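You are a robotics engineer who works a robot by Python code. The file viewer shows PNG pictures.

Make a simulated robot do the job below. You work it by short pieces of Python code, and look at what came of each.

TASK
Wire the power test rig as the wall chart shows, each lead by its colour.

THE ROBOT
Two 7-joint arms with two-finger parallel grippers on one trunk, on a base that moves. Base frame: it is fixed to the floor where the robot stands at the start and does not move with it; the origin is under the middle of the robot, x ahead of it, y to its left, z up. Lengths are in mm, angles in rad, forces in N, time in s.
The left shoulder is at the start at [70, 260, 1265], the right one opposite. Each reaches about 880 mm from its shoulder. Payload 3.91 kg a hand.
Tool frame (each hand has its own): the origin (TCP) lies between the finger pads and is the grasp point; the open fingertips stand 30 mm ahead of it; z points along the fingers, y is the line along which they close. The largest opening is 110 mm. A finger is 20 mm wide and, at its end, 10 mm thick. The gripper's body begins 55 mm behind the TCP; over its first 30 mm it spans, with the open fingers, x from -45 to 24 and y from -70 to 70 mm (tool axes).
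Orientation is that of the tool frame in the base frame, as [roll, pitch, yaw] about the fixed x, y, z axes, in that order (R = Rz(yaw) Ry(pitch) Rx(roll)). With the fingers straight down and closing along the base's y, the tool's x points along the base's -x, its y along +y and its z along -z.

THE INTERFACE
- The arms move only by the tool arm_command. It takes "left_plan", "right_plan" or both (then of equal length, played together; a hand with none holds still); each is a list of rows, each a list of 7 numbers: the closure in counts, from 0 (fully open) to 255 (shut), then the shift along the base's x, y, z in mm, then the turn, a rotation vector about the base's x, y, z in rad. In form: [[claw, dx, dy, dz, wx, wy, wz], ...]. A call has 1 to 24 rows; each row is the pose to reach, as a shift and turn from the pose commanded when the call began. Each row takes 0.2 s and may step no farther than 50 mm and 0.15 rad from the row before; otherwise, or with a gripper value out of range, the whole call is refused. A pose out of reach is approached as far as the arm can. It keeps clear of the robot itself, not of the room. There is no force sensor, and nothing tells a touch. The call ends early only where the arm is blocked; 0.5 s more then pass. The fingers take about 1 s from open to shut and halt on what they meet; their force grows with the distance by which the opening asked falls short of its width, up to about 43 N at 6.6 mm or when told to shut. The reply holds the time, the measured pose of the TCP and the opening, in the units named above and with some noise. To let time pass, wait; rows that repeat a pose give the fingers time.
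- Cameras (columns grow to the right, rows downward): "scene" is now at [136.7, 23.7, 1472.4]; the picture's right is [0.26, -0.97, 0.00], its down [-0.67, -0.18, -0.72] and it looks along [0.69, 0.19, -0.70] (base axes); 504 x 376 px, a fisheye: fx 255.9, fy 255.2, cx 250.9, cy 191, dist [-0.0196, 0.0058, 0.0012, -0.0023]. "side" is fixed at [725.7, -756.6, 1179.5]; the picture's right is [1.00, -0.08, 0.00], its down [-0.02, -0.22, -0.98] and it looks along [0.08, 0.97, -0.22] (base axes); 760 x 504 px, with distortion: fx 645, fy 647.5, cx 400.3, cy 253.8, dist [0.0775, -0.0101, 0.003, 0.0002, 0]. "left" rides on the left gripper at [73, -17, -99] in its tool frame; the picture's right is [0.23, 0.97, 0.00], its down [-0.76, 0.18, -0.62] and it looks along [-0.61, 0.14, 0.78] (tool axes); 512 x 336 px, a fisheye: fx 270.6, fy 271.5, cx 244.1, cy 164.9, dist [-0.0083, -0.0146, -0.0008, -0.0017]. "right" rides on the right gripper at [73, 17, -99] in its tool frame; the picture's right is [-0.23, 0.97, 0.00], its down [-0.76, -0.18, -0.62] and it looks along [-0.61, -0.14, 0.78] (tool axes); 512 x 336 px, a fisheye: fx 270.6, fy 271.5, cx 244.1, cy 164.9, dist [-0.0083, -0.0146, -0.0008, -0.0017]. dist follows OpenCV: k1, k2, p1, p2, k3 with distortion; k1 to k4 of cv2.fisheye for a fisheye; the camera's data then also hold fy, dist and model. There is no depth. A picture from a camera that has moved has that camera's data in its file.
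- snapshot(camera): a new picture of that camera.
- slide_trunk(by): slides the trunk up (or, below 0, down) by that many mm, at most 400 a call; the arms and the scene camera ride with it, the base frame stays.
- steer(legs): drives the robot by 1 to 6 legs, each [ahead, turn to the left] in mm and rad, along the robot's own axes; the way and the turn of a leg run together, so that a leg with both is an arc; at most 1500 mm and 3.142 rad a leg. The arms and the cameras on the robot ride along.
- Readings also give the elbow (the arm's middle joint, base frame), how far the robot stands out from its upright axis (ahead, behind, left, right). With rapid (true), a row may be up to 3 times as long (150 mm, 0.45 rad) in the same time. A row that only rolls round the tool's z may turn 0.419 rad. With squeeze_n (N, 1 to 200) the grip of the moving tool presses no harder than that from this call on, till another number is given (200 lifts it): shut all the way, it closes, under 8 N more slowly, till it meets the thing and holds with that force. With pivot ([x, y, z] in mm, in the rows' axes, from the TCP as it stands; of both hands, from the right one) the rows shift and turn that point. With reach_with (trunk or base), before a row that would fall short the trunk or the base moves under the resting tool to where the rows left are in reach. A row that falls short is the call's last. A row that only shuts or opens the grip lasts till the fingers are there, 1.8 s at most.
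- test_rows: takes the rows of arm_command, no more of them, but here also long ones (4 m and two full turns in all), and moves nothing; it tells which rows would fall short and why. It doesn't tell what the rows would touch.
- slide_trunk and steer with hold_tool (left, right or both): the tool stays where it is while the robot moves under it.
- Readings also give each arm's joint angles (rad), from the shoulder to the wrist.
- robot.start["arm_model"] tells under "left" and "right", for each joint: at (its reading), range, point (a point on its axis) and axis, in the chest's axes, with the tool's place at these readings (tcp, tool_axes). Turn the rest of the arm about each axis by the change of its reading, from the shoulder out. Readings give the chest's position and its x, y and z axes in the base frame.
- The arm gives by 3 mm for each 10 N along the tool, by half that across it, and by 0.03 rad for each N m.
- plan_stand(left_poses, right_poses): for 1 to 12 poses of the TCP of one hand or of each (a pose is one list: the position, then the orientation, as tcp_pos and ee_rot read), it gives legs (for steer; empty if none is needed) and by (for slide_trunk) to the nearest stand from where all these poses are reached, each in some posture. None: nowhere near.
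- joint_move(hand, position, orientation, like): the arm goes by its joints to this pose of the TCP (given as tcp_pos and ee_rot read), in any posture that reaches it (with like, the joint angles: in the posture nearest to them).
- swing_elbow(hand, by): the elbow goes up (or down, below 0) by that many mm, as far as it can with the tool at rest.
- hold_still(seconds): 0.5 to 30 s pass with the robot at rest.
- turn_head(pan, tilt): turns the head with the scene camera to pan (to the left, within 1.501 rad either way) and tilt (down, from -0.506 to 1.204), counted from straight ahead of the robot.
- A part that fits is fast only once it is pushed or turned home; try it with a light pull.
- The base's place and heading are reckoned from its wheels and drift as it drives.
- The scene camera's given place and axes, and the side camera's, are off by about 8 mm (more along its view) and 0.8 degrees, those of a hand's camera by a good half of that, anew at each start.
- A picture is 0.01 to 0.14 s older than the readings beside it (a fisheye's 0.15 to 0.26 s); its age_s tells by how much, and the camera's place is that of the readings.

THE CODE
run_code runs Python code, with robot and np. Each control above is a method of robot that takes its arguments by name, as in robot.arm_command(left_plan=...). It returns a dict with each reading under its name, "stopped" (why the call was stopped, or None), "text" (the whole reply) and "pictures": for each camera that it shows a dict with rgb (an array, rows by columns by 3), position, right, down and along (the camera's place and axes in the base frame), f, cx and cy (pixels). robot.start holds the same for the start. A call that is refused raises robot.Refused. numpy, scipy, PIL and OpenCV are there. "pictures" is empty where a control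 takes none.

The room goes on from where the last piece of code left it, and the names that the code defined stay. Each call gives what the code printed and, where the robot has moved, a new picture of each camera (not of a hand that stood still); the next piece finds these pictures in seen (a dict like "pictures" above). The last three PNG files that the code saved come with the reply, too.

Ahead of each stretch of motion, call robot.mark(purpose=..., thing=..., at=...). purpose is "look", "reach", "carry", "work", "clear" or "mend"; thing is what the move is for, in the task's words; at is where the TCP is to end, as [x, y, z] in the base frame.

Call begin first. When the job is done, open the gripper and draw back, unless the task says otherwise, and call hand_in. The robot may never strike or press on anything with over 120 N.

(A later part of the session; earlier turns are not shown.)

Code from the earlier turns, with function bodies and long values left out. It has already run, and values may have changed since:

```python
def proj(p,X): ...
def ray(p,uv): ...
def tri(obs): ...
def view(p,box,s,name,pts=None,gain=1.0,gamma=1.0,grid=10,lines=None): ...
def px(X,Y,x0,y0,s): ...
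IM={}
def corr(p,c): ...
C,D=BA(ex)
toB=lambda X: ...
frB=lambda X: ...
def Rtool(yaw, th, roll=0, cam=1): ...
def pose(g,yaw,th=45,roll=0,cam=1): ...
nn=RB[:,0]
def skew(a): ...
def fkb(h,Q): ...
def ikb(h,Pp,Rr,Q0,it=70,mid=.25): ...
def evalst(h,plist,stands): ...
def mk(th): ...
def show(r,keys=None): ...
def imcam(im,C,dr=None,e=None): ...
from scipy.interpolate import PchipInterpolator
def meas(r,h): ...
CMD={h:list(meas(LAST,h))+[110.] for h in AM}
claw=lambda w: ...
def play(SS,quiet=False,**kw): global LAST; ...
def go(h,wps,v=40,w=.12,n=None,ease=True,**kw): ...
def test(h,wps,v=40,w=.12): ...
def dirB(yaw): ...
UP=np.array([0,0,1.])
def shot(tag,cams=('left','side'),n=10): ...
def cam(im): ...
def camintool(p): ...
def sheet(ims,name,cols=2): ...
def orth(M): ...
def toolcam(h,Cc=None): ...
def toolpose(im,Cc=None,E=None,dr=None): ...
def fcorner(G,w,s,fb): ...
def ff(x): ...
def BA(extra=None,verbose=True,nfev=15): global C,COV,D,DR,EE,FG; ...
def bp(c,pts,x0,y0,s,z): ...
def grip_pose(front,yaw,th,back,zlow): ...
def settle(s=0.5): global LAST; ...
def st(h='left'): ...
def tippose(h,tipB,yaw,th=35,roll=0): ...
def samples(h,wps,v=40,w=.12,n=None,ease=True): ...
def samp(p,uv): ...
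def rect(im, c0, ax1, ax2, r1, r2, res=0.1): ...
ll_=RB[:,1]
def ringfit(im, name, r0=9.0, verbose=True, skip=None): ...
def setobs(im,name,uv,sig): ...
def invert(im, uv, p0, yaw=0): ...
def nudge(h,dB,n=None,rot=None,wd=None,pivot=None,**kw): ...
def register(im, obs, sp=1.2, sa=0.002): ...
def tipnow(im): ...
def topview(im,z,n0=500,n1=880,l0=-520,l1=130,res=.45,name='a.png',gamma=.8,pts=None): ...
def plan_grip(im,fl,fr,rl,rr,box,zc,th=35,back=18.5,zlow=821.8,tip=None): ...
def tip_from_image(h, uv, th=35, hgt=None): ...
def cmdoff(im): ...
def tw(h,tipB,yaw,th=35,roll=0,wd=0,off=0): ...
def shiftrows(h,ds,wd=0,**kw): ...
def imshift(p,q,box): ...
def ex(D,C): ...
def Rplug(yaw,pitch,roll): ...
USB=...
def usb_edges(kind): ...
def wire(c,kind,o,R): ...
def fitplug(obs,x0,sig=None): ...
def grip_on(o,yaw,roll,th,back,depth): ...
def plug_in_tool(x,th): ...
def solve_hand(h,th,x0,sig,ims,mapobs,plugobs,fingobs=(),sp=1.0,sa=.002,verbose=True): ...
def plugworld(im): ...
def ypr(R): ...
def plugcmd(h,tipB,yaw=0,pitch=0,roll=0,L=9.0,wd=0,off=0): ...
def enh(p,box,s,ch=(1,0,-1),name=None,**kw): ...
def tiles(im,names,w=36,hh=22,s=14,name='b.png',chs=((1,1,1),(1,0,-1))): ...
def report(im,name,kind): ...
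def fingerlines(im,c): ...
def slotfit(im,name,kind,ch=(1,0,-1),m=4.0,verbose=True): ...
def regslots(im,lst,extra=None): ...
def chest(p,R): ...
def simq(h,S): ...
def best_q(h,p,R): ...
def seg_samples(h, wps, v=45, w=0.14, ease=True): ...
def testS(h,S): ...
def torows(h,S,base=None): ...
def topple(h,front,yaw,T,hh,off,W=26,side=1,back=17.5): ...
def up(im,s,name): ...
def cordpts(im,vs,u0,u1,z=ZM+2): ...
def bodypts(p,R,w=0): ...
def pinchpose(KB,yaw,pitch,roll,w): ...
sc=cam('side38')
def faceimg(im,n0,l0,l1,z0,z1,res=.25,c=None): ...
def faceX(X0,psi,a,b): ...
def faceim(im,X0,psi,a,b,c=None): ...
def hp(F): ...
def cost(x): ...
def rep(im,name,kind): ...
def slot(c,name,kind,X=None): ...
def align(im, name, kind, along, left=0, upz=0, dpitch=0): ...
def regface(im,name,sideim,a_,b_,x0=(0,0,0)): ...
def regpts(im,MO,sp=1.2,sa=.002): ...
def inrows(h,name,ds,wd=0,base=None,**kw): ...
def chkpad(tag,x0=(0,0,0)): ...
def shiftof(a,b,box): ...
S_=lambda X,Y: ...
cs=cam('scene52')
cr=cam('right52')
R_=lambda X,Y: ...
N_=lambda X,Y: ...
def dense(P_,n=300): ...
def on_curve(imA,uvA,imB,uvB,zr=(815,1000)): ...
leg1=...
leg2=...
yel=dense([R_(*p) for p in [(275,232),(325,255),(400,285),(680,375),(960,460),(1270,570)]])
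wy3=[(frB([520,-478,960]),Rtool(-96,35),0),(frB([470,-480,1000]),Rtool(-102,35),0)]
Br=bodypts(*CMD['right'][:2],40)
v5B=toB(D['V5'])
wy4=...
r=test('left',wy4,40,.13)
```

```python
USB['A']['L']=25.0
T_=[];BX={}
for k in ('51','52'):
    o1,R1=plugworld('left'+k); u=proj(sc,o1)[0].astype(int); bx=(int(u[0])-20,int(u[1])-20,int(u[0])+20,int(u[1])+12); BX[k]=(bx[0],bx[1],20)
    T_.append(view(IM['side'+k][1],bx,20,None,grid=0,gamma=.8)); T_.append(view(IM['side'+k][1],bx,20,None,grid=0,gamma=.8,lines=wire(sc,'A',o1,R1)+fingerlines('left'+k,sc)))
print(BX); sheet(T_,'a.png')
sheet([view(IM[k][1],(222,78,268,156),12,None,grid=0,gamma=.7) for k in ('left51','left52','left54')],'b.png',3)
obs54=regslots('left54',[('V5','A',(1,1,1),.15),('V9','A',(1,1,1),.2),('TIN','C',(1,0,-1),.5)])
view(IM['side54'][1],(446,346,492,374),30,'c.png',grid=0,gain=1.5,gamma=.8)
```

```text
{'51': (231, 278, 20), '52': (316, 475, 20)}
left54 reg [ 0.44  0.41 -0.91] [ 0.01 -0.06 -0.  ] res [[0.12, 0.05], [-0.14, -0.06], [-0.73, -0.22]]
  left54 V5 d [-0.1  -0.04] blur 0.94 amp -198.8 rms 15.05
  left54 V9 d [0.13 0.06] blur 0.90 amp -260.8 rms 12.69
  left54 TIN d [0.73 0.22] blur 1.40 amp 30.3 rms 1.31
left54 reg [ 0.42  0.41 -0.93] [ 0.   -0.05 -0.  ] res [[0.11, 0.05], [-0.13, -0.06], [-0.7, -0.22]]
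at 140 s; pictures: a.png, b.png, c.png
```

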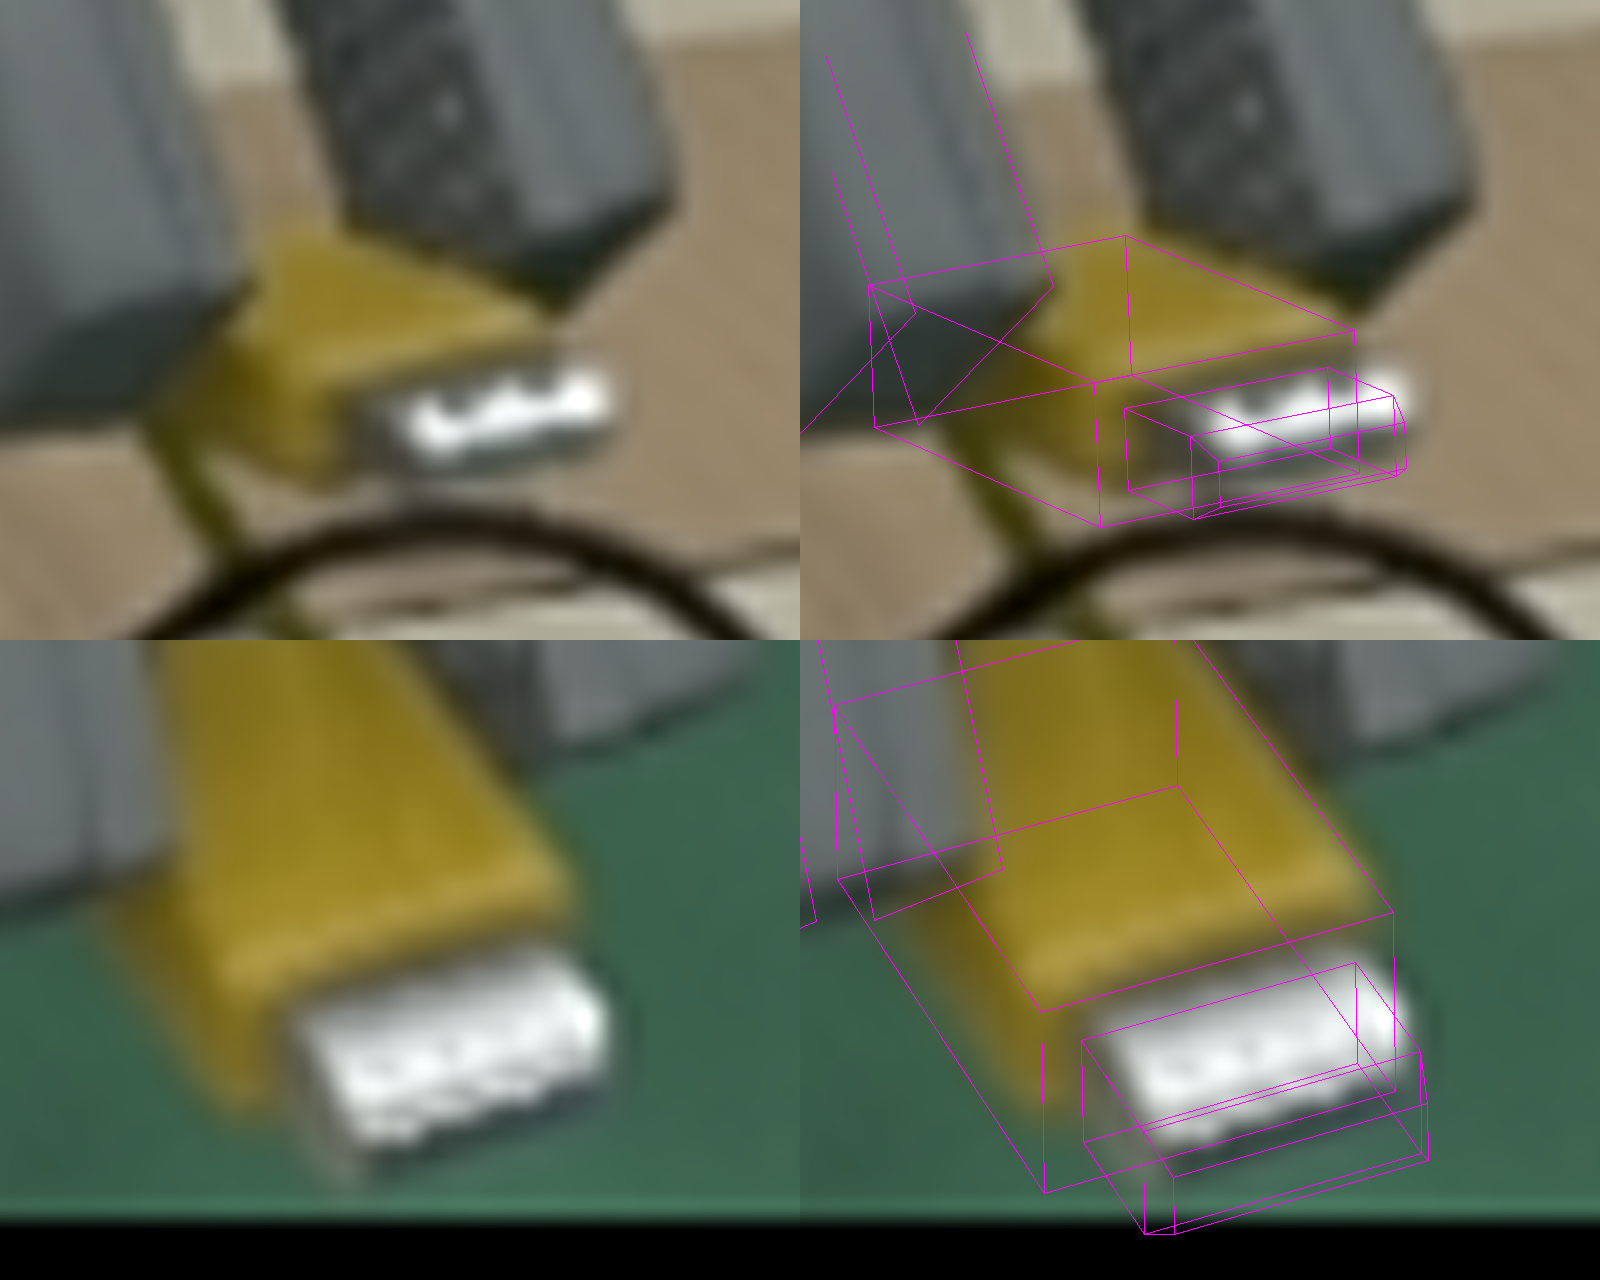

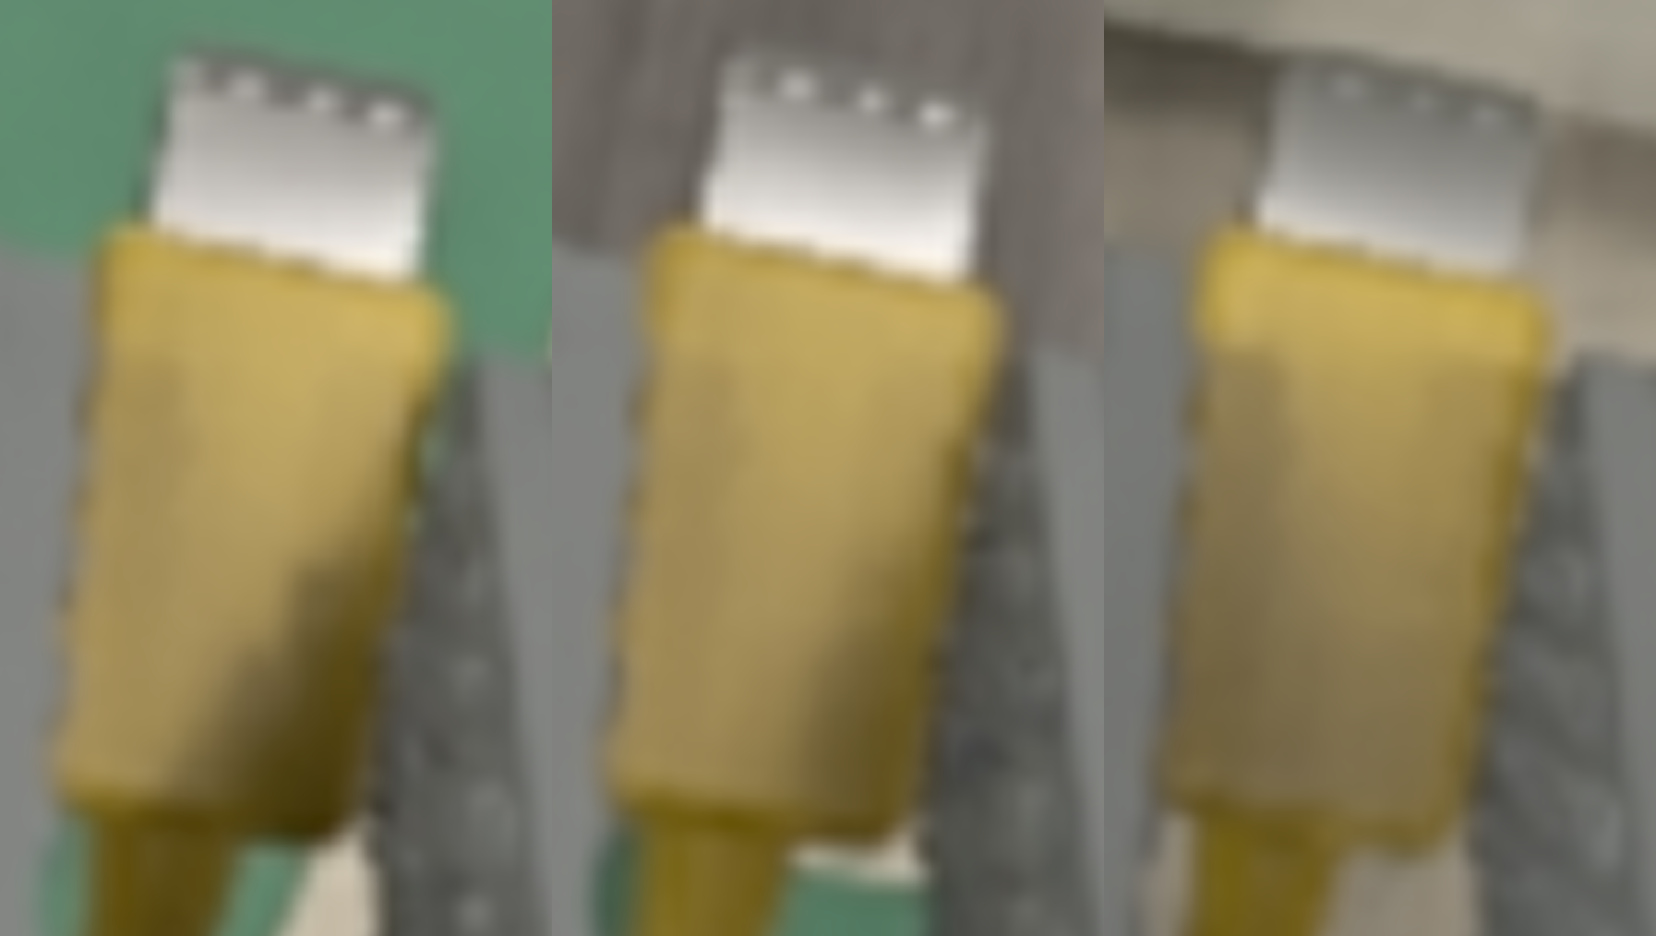

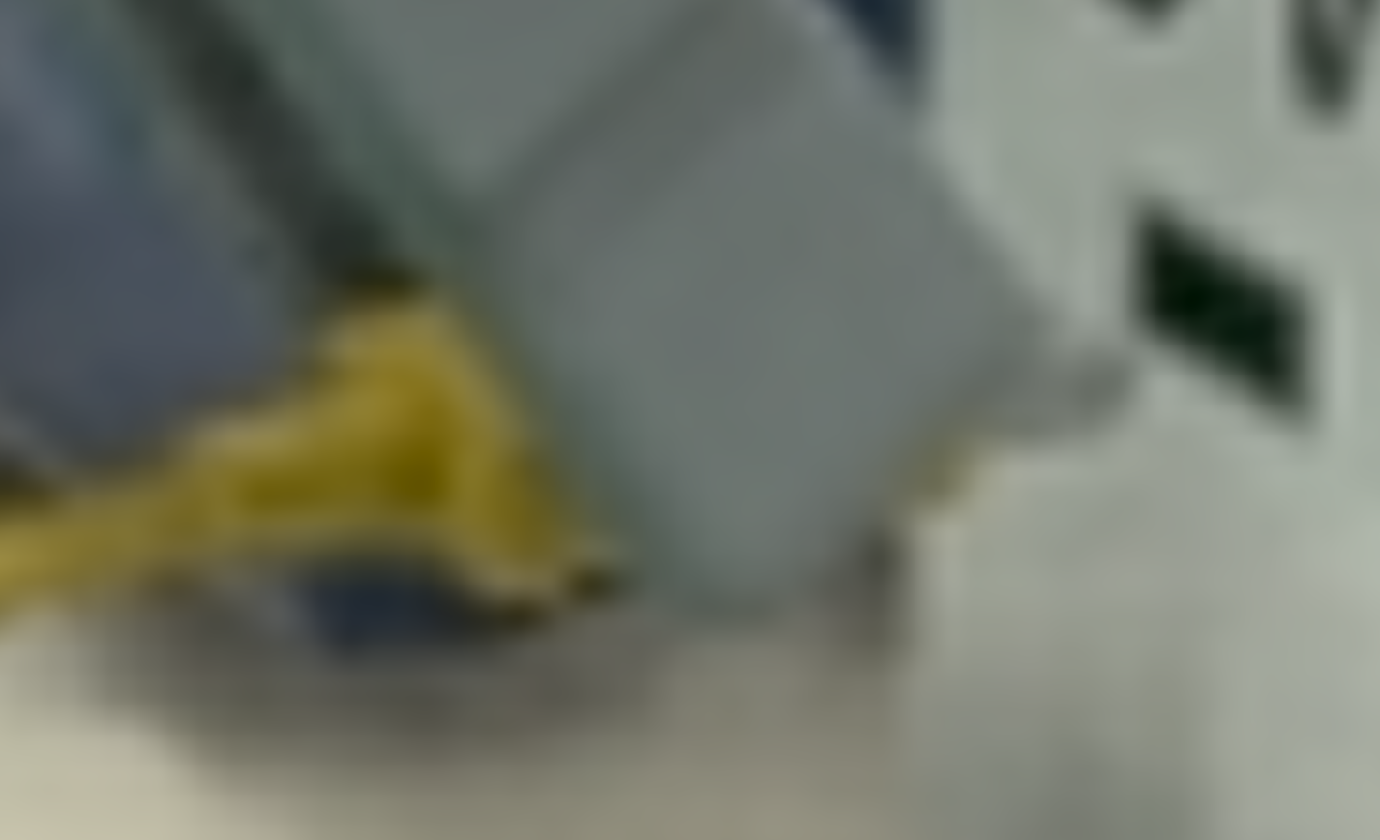

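```python
Bh=(222,78,12); PO=[]
for im in ('left51','left52','left54'):
    PO+=[(im,P_,px(*q,*Bh),.7) for P_,q in [((0,7.5,3.8),(106,222)),((0,-7.5,3.8),(455,293)),((9,5.5,1.25),(178,48)),((9,-5.5,1.25),(438,95)),((.3,6,2.25),(152,222)),((.3,-6,2.25),(415,278)),((-25,-7.5,3.5),(352,850))]]
PO+=[('side51',P_,px(*q,*BX['51']),.6) for P_,q in [((0,-7.4,3.7),(305,378)),((0,7.4,3.7),(552,325)),((0,-7.3,-3.6),(312,497)),((9,-5.5,1.25),(425,452)),((9,5.5,1.25),(612,412))]]
PO+=[('side52',P_,px(q[0],q[1]-640,*BX['52']),.7) for P_,q in [((0,-7.4,3.7),(245,992)),((0,7.4,3.7),(578,895)),((0,-7.3,-3.6),(242,1135)),((9,-5.5,1.25),(372,1150)),((9,5.5,1.25),(612,1075))]]
PO+=[('side54',P_,px(*q,446,346,30),.5) for P_,q in [((-35.5,0,0),(195,490)),((-25,-7.3,-3.6),(515,625)),((-25,7.3,3.6),(322,325)),((9,-5.5,0),(1128,385)),((0,-7.3,-3.6),(960,515))]]
FO=[('side51',1,1,px(262,283,*BX['51']),.6),('side51',-1,1,px(532,232,*BX['51']),.6),('side51',1,-1,px(140,420,*BX['51']),.8),('side52',1,1,px(195,222,*BX['52']),.8),('side52',-1,1,px(555,125,*BX['52']),.8)]
MO=[('left54',n_,u,s_) for n_,(u,s_) in obs54.items()]
solve_hand('left',35,[28,0,-27,0,0,0],[5,.3,3,.7,3,3],['left51','left52','left54'],MO,PO,FO)
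im='left54'; o_,R_,d=rep(im,'V5','A'); c=cam(im); t,R=toolpose(im); print('cmd-true',toB(CMD['left'][0]-t),'reading-true',toB(IM[im][1]['tcp'][0]-t))
sheet([view(IM[im][1],(215,55,285,160),9,None,grid=0,gamma=.8,lines=wire(c,'A',o_,R_)+slot(c,'V5','A')),view(IM['side54'][1],(446,346,492,374),26,None,grid=0,gain=1.4,gamma=.8,lines=wire(sc,'A',o_,R_)+slot(sc,'V5','A')+fingerlines(im,sc))],'a.png')
```

```text
in hand [ 27.76   0.08 -26.57   0.46  -0.18  -0.3 ] +- [0.1  0.1  0.28 0.35 0.84 1.29] 
 res [ 0.3 -0.1  0.2 -0.2 -2.5 -0.5  1.  -0.1 -0.5 -0.5  1.6 -0.1 -0.8  0.2 -0.6  0.6 -0.2  0.3 -0.2  0.   1.  -0.1 -0.5 -0.5  1.6 -0.1 -0.8  0.2 -0.6
  0.6 -0.2  0.3 -0.2  0.   1.  -0.1 -0.5 -0.5  1.6 -0.1 -0.8  0.2 -0.6  0.6 -0.2  0.3 -0.2  0.   0.1 -0.3  0.2  0.  -0.   0.8  0.  -0.2 -0.1 -0.1
 -0.4 -0.2 -0.1 -0.   0.1  1.3 -0.5 -0.   0.5  0.1  1.1  0.5 -0.7 -2.2  0.4 -0.   0.3 -0.8  1.6 -1.1 -0.3  0.   0.1 -0.2 -1.   0.1 -0.2 -0.5  0.5
 -0.8]
  left51 [-0.37  0.1  -0.13] [ 0.   -0.01 -0.  ]
  left52 [ 0.08  0.72 -0.29] [-0.02  0.   -0.  ]
  left54 [ 0.38  0.29 -0.41] [ 0.02 -0.02  0.01]
nose - socket (along, left, up) [-8.65 -0.02  0.5 ] ypr [ 0.41 -0.23 -0.36]
cmd-true [ 0.49  0.61 -0.64] reading-true [-0.84 -0.15 -0.13]
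at 140 s; pictures: none, as the robot has not moved
```

```python
wa=align('left54','V5','A',0,0,0.15)
robot.mark(purpose='work',thing='yellow lead, big plug into charger 5 V',at=(wa[0]+9*nn).round(0).tolist())
inrows('left','V5',[(-5.5,0,0),(-2.5,0,0),(0,0,0),(2.5,0,0),(5.5,0,0)],base=wa)
settle(); st('left'); shot('55')
def chkv5(tag):
    im='left'+tag; EE[im]=np.zeros(6)
    a5=np.arange(20,-68,-.25); b5=np.arange(42,8,-.25); c2=regface(im,'V5','side37',a5,b5)
    TX=[D['V5']+a*ll_+b*UP for a,b in((10,32),(-58,32),(-24,32),(0,17),(-48,17))]
    regpts(im,[(im,X,proj(c2,X)[0],.3) for X in TX]+[(im,'V9',slotfit(im,'V9','A',(1,1,1),m=2.5,verbose=False),.3)])
    o_,R_,d=rep(im,'V5','A'); c=cam(im); t,R=toolpose(im); print('cmd-true',toB(CMD['left'][0]-t),'reading-true',toB(IM[im][1]['tcp'][0]-t))
    sheet([view(IM[im][1],(220,66,272,114),15,None,grid=0,gamma=.8),view(IM[im][1],(220,66,272,114),15,None,grid=0,gamma=.8,lines=wire(c,'A',o_,R_)+slot(c,'V5','A')),view(IM['side'+tag][1],(452,340,502,374),16,None,grid=0,gain=1.4,gamma=.8),view(IM['side'+tag][1],(452,340,502,374),16,None,grid=0,gain=1.4,gamma=.8,lines=wire(sc,'A',o_,R_)+slot(sc,'V5','A')+fingerlines(im,sc))],'d.png')
chkv5('55')
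```

```text
left t 141.4 tcpB [ 832.21 -293.72  886.7 ] err [-5.15 -0.41  1.7 ] deg [ 0.23  0.04 -0.29] w 14.7 q [1.098, -0.049, -1.71, 0.901, -0.834, -0.841, -0.62] chest z 1379.3
left tcpB [ 832.25 -293.62  886.7 ] err [-5.11 -0.32  1.7 ] deg [ 0.14  0.04 -0.18] w 14.7 q [1.098, -0.049, -1.71, 0.901, -0.834, -0.84, -0.62]
face reg [0.07 0.97 0.34] -0.8827682083945892
left55 reg [0.09 1.02 0.45] [ 0.06  0.01 -0.03] res [[-0.03, 0.06], [0.05, 0.16], [0.02, 0.11], [-0.02, 0.1], [0.03, 0.16], [-0.06, -0.67]]
nose - socket (along, left, up) [ 2.19 -0.45  0.06] ypr [-0.1   0.09  0.3 ]
cmd-true [ 3.84  1.13 -0.49] reading-true [-1.27  0.81  1.22]
at 142 s; pictures: scene, left, side, d.png
```

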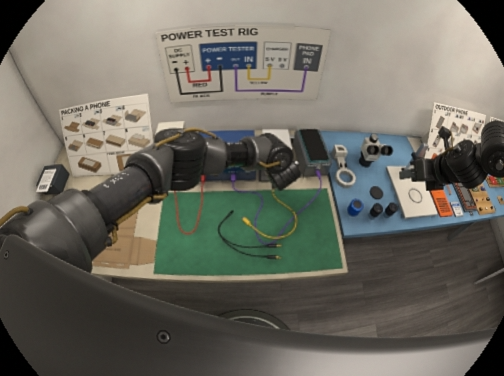

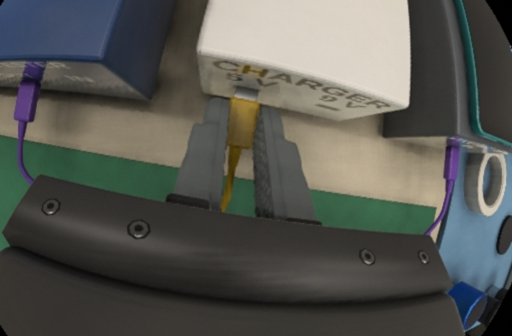

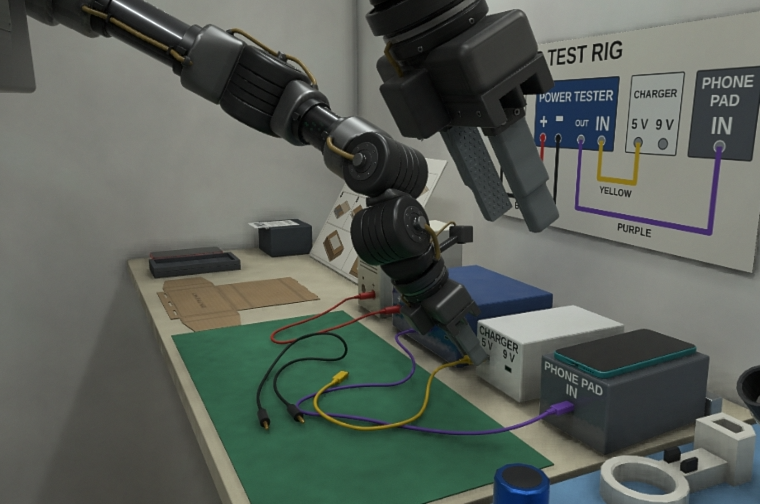

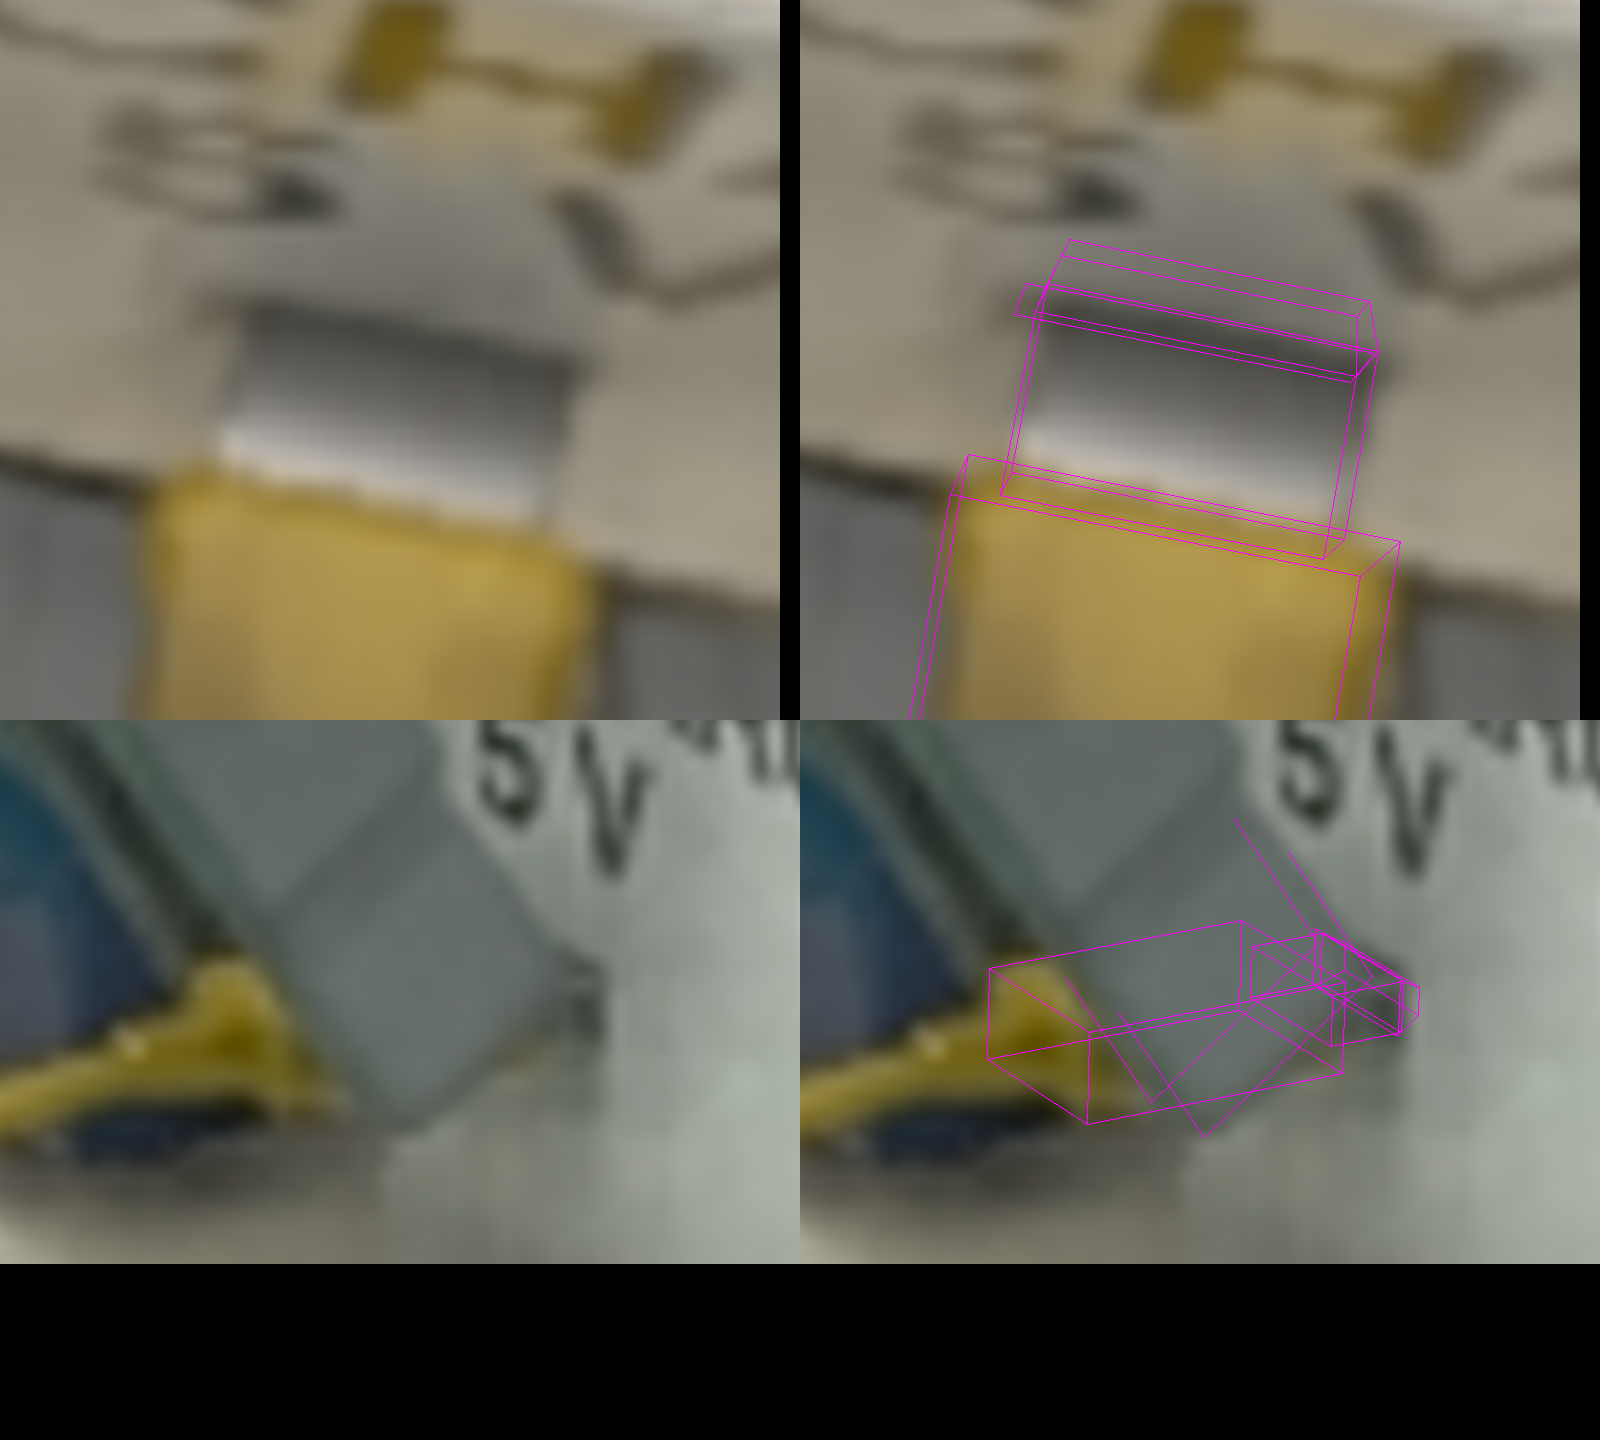

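```python
inrows('left','V5',[(2.5,0,0),(5.2,0,-.1),(7.8,0,-.2),(9.8,0,-.3)])
shot('56'); chkv5('56'); print('charger shift px',shiftof('side37','side56',(500,310,620,400)))
```

```text
left t 143.1 tcpB [ 838.97 -293.56  885.1 ] err [-8.19 -0.25  0.4 ] deg [ 0.37  0.15 -0.02] w 14.7 q [1.101, -0.061, -1.712, 0.855, -0.819, -0.81, -0.646] chest z 1378.6
face reg [ 1.18  1.48 -0.13] -0.7975003683669977
left56 reg [1.14 1.54 0.02] [ 0.07  0.03 -0.03] res [[-0.03, 0.07], [0.06, 0.2], [0.03, 0.14], [-0.03, 0.12], [0.02, 0.2], [-0.0, -0.83]]
nose - socket (along, left, up) [ 8.36 -0.12  0.3 ] ypr [-0.01 -0.17  0.31]
cmd-true [ 7.35  0.87 -1.19] reading-true [-0.83  0.62 -0.79]
charger shift px (array([0.06, 0.04]), 0.998)
at 143 s; pictures: scene, left, side, d.png
```

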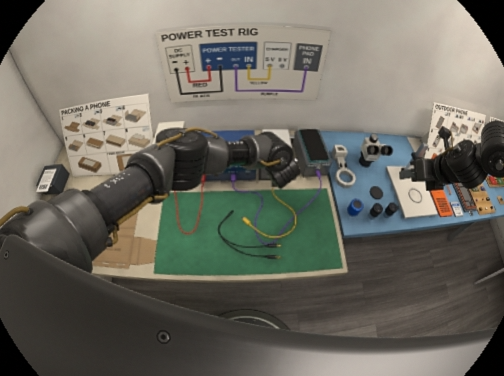

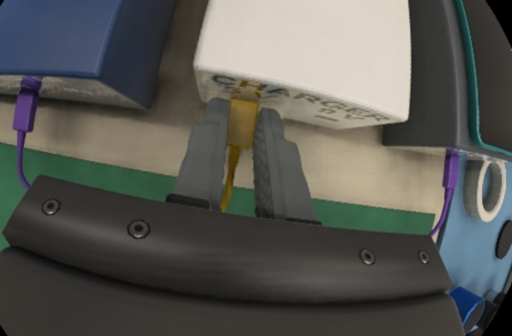

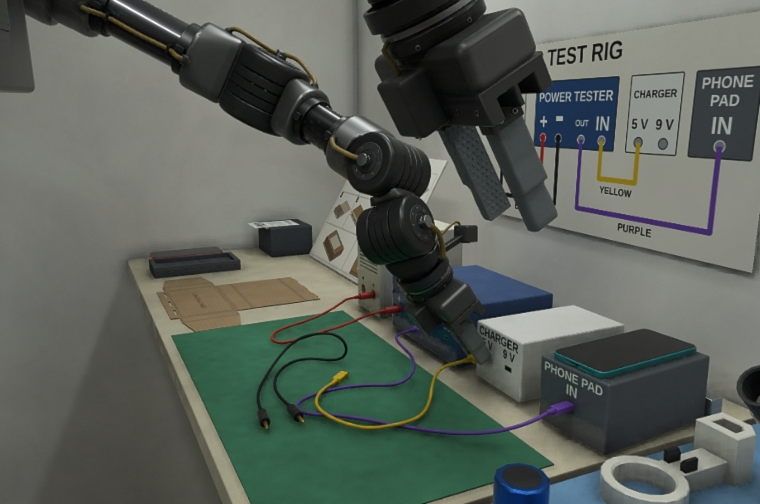

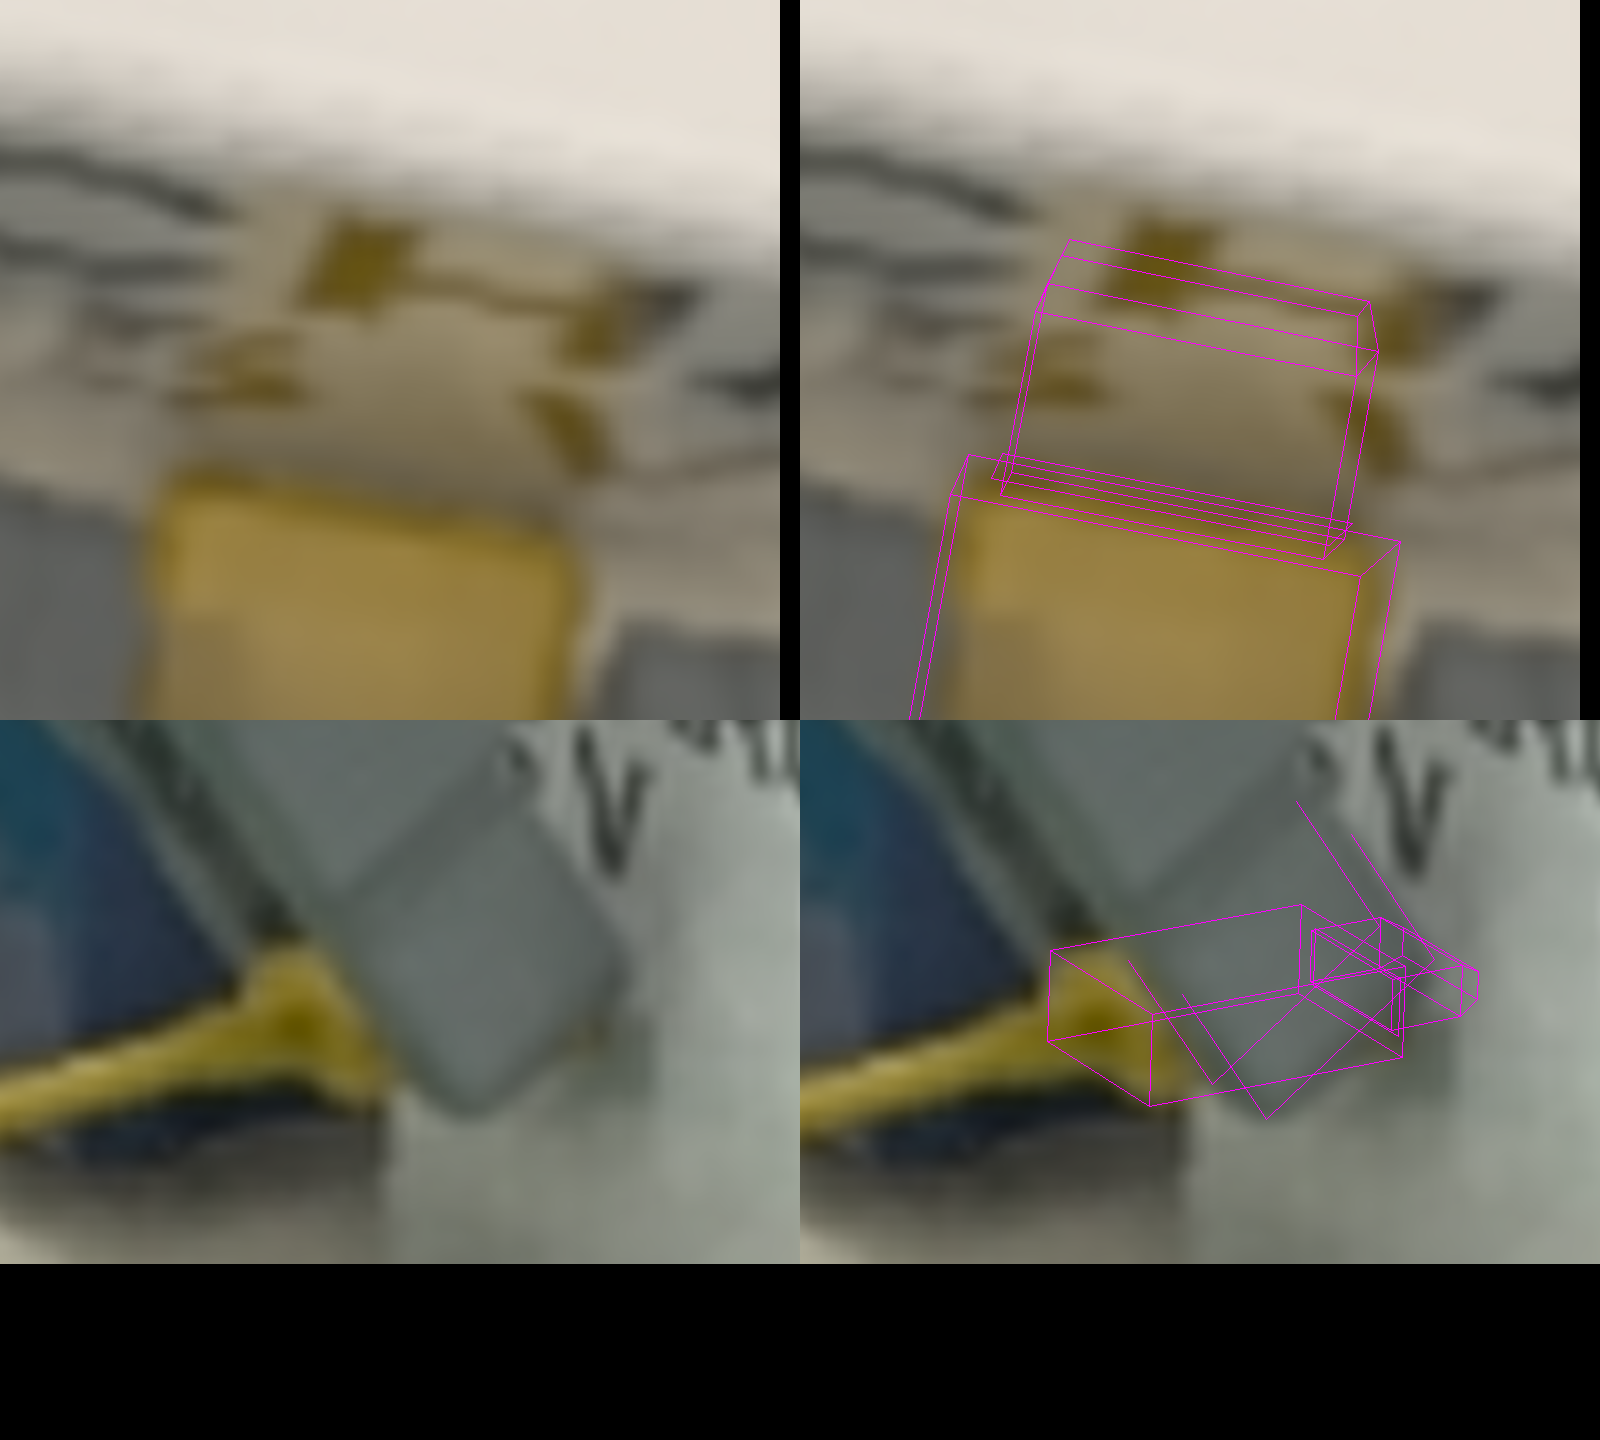

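```python
inrows('left','V5',[(1.6,0,0),(1.6,0,0),(-2.5,0,.3),(-6.5,0,.6),(-8.4,0,.7)])
settle(); st('left'); shot('57',cams=('left','side','scene','right')); chkv5('57')
```

```text
left t 144.3 tcpB [ 839.42 -293.53  884.7 ] err [ 0.66 -0.22 -0.7 ] deg [ 0.13 -0.42 -0.01] w 14.7 q [1.101, -0.051, -1.716, 0.885, -0.815, -0.834, -0.634] chest z 1378.3
left tcpB [ 839.42 -293.53  884.7 ] err [ 0.66 -0.22 -0.7 ] deg [ 0.13 -0.47 -0.12] w 14.7 q [1.101, -0.051, -1.717, 0.887, -0.815, -0.834, -0.632]
face reg [0.52 1.46 0.6 ] -0.8313279580709172
left57 reg [0.49 1.54 0.69] [ 0.07  0.03 -0.04] res [[-0.02, 0.07], [0.0, 0.2], [-0.0, 0.14], [-0.03, 0.12], [-0.01, 0.2], [0.11, -0.83]]
nose - socket (along, left, up) [ 8.5  -0.07  0.48] ypr [-0.01  0.53  0.25]
cmd-true [-0.86  0.79 -0.23] reading-true [-0.2   0.57 -0.92]
at 145 s; pictures: scene, side, d.png
```

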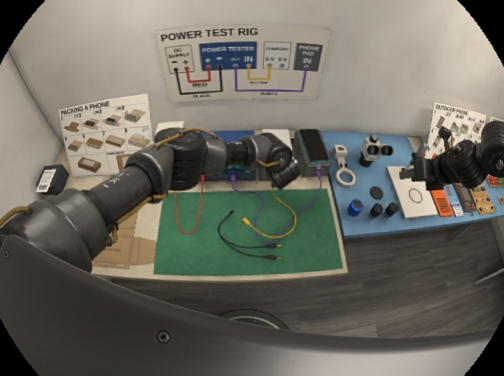

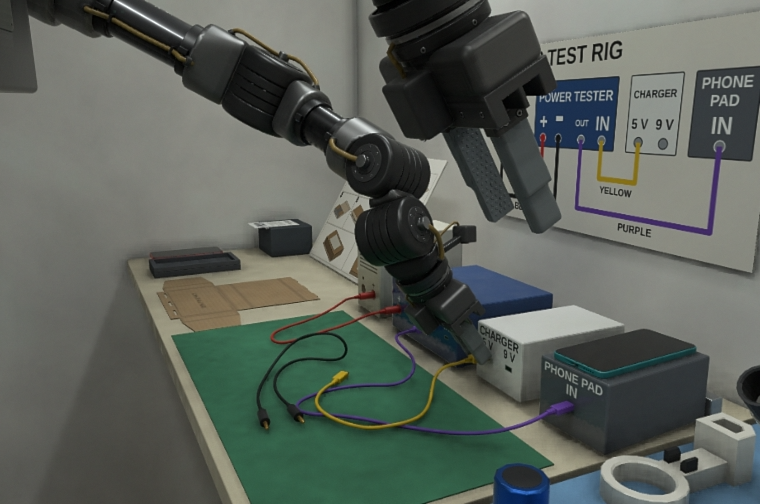

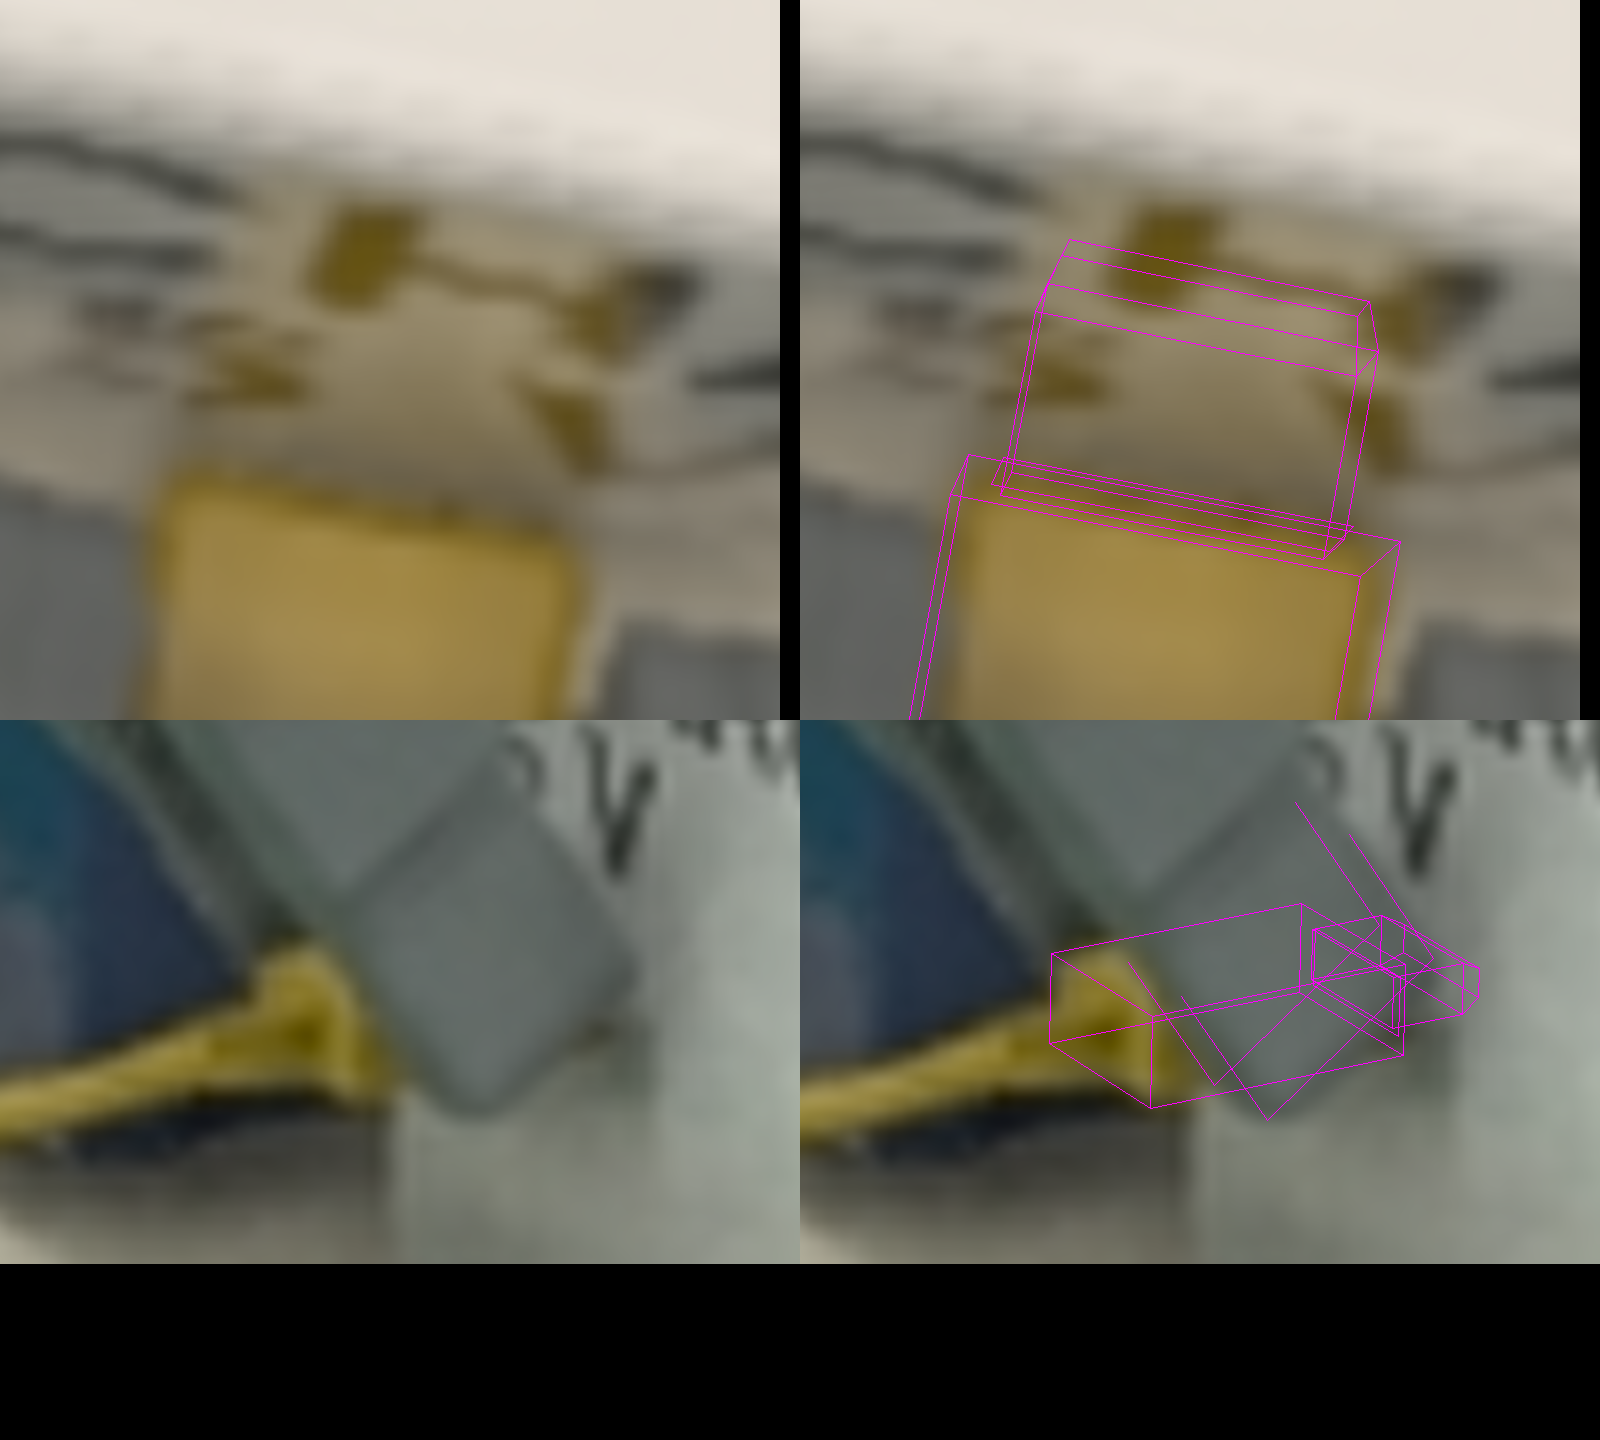

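```python
sheet([view(IM['side57'][1],(324,362,356,392),26,None,grid=0,gamma=.8),view(IM['scene57'][1],(236,210,260,232),34,None,grid=0,gamma=.8),view(IM['right57'][1],(44,148,72,176),28,None,grid=0,gamma=.8),view(IM['scene57'][1],(205,190,315,270),7.5,None,grid=0,gamma=.8)],'a.png')
```

```text
at 145 s; pictures: a.png
```

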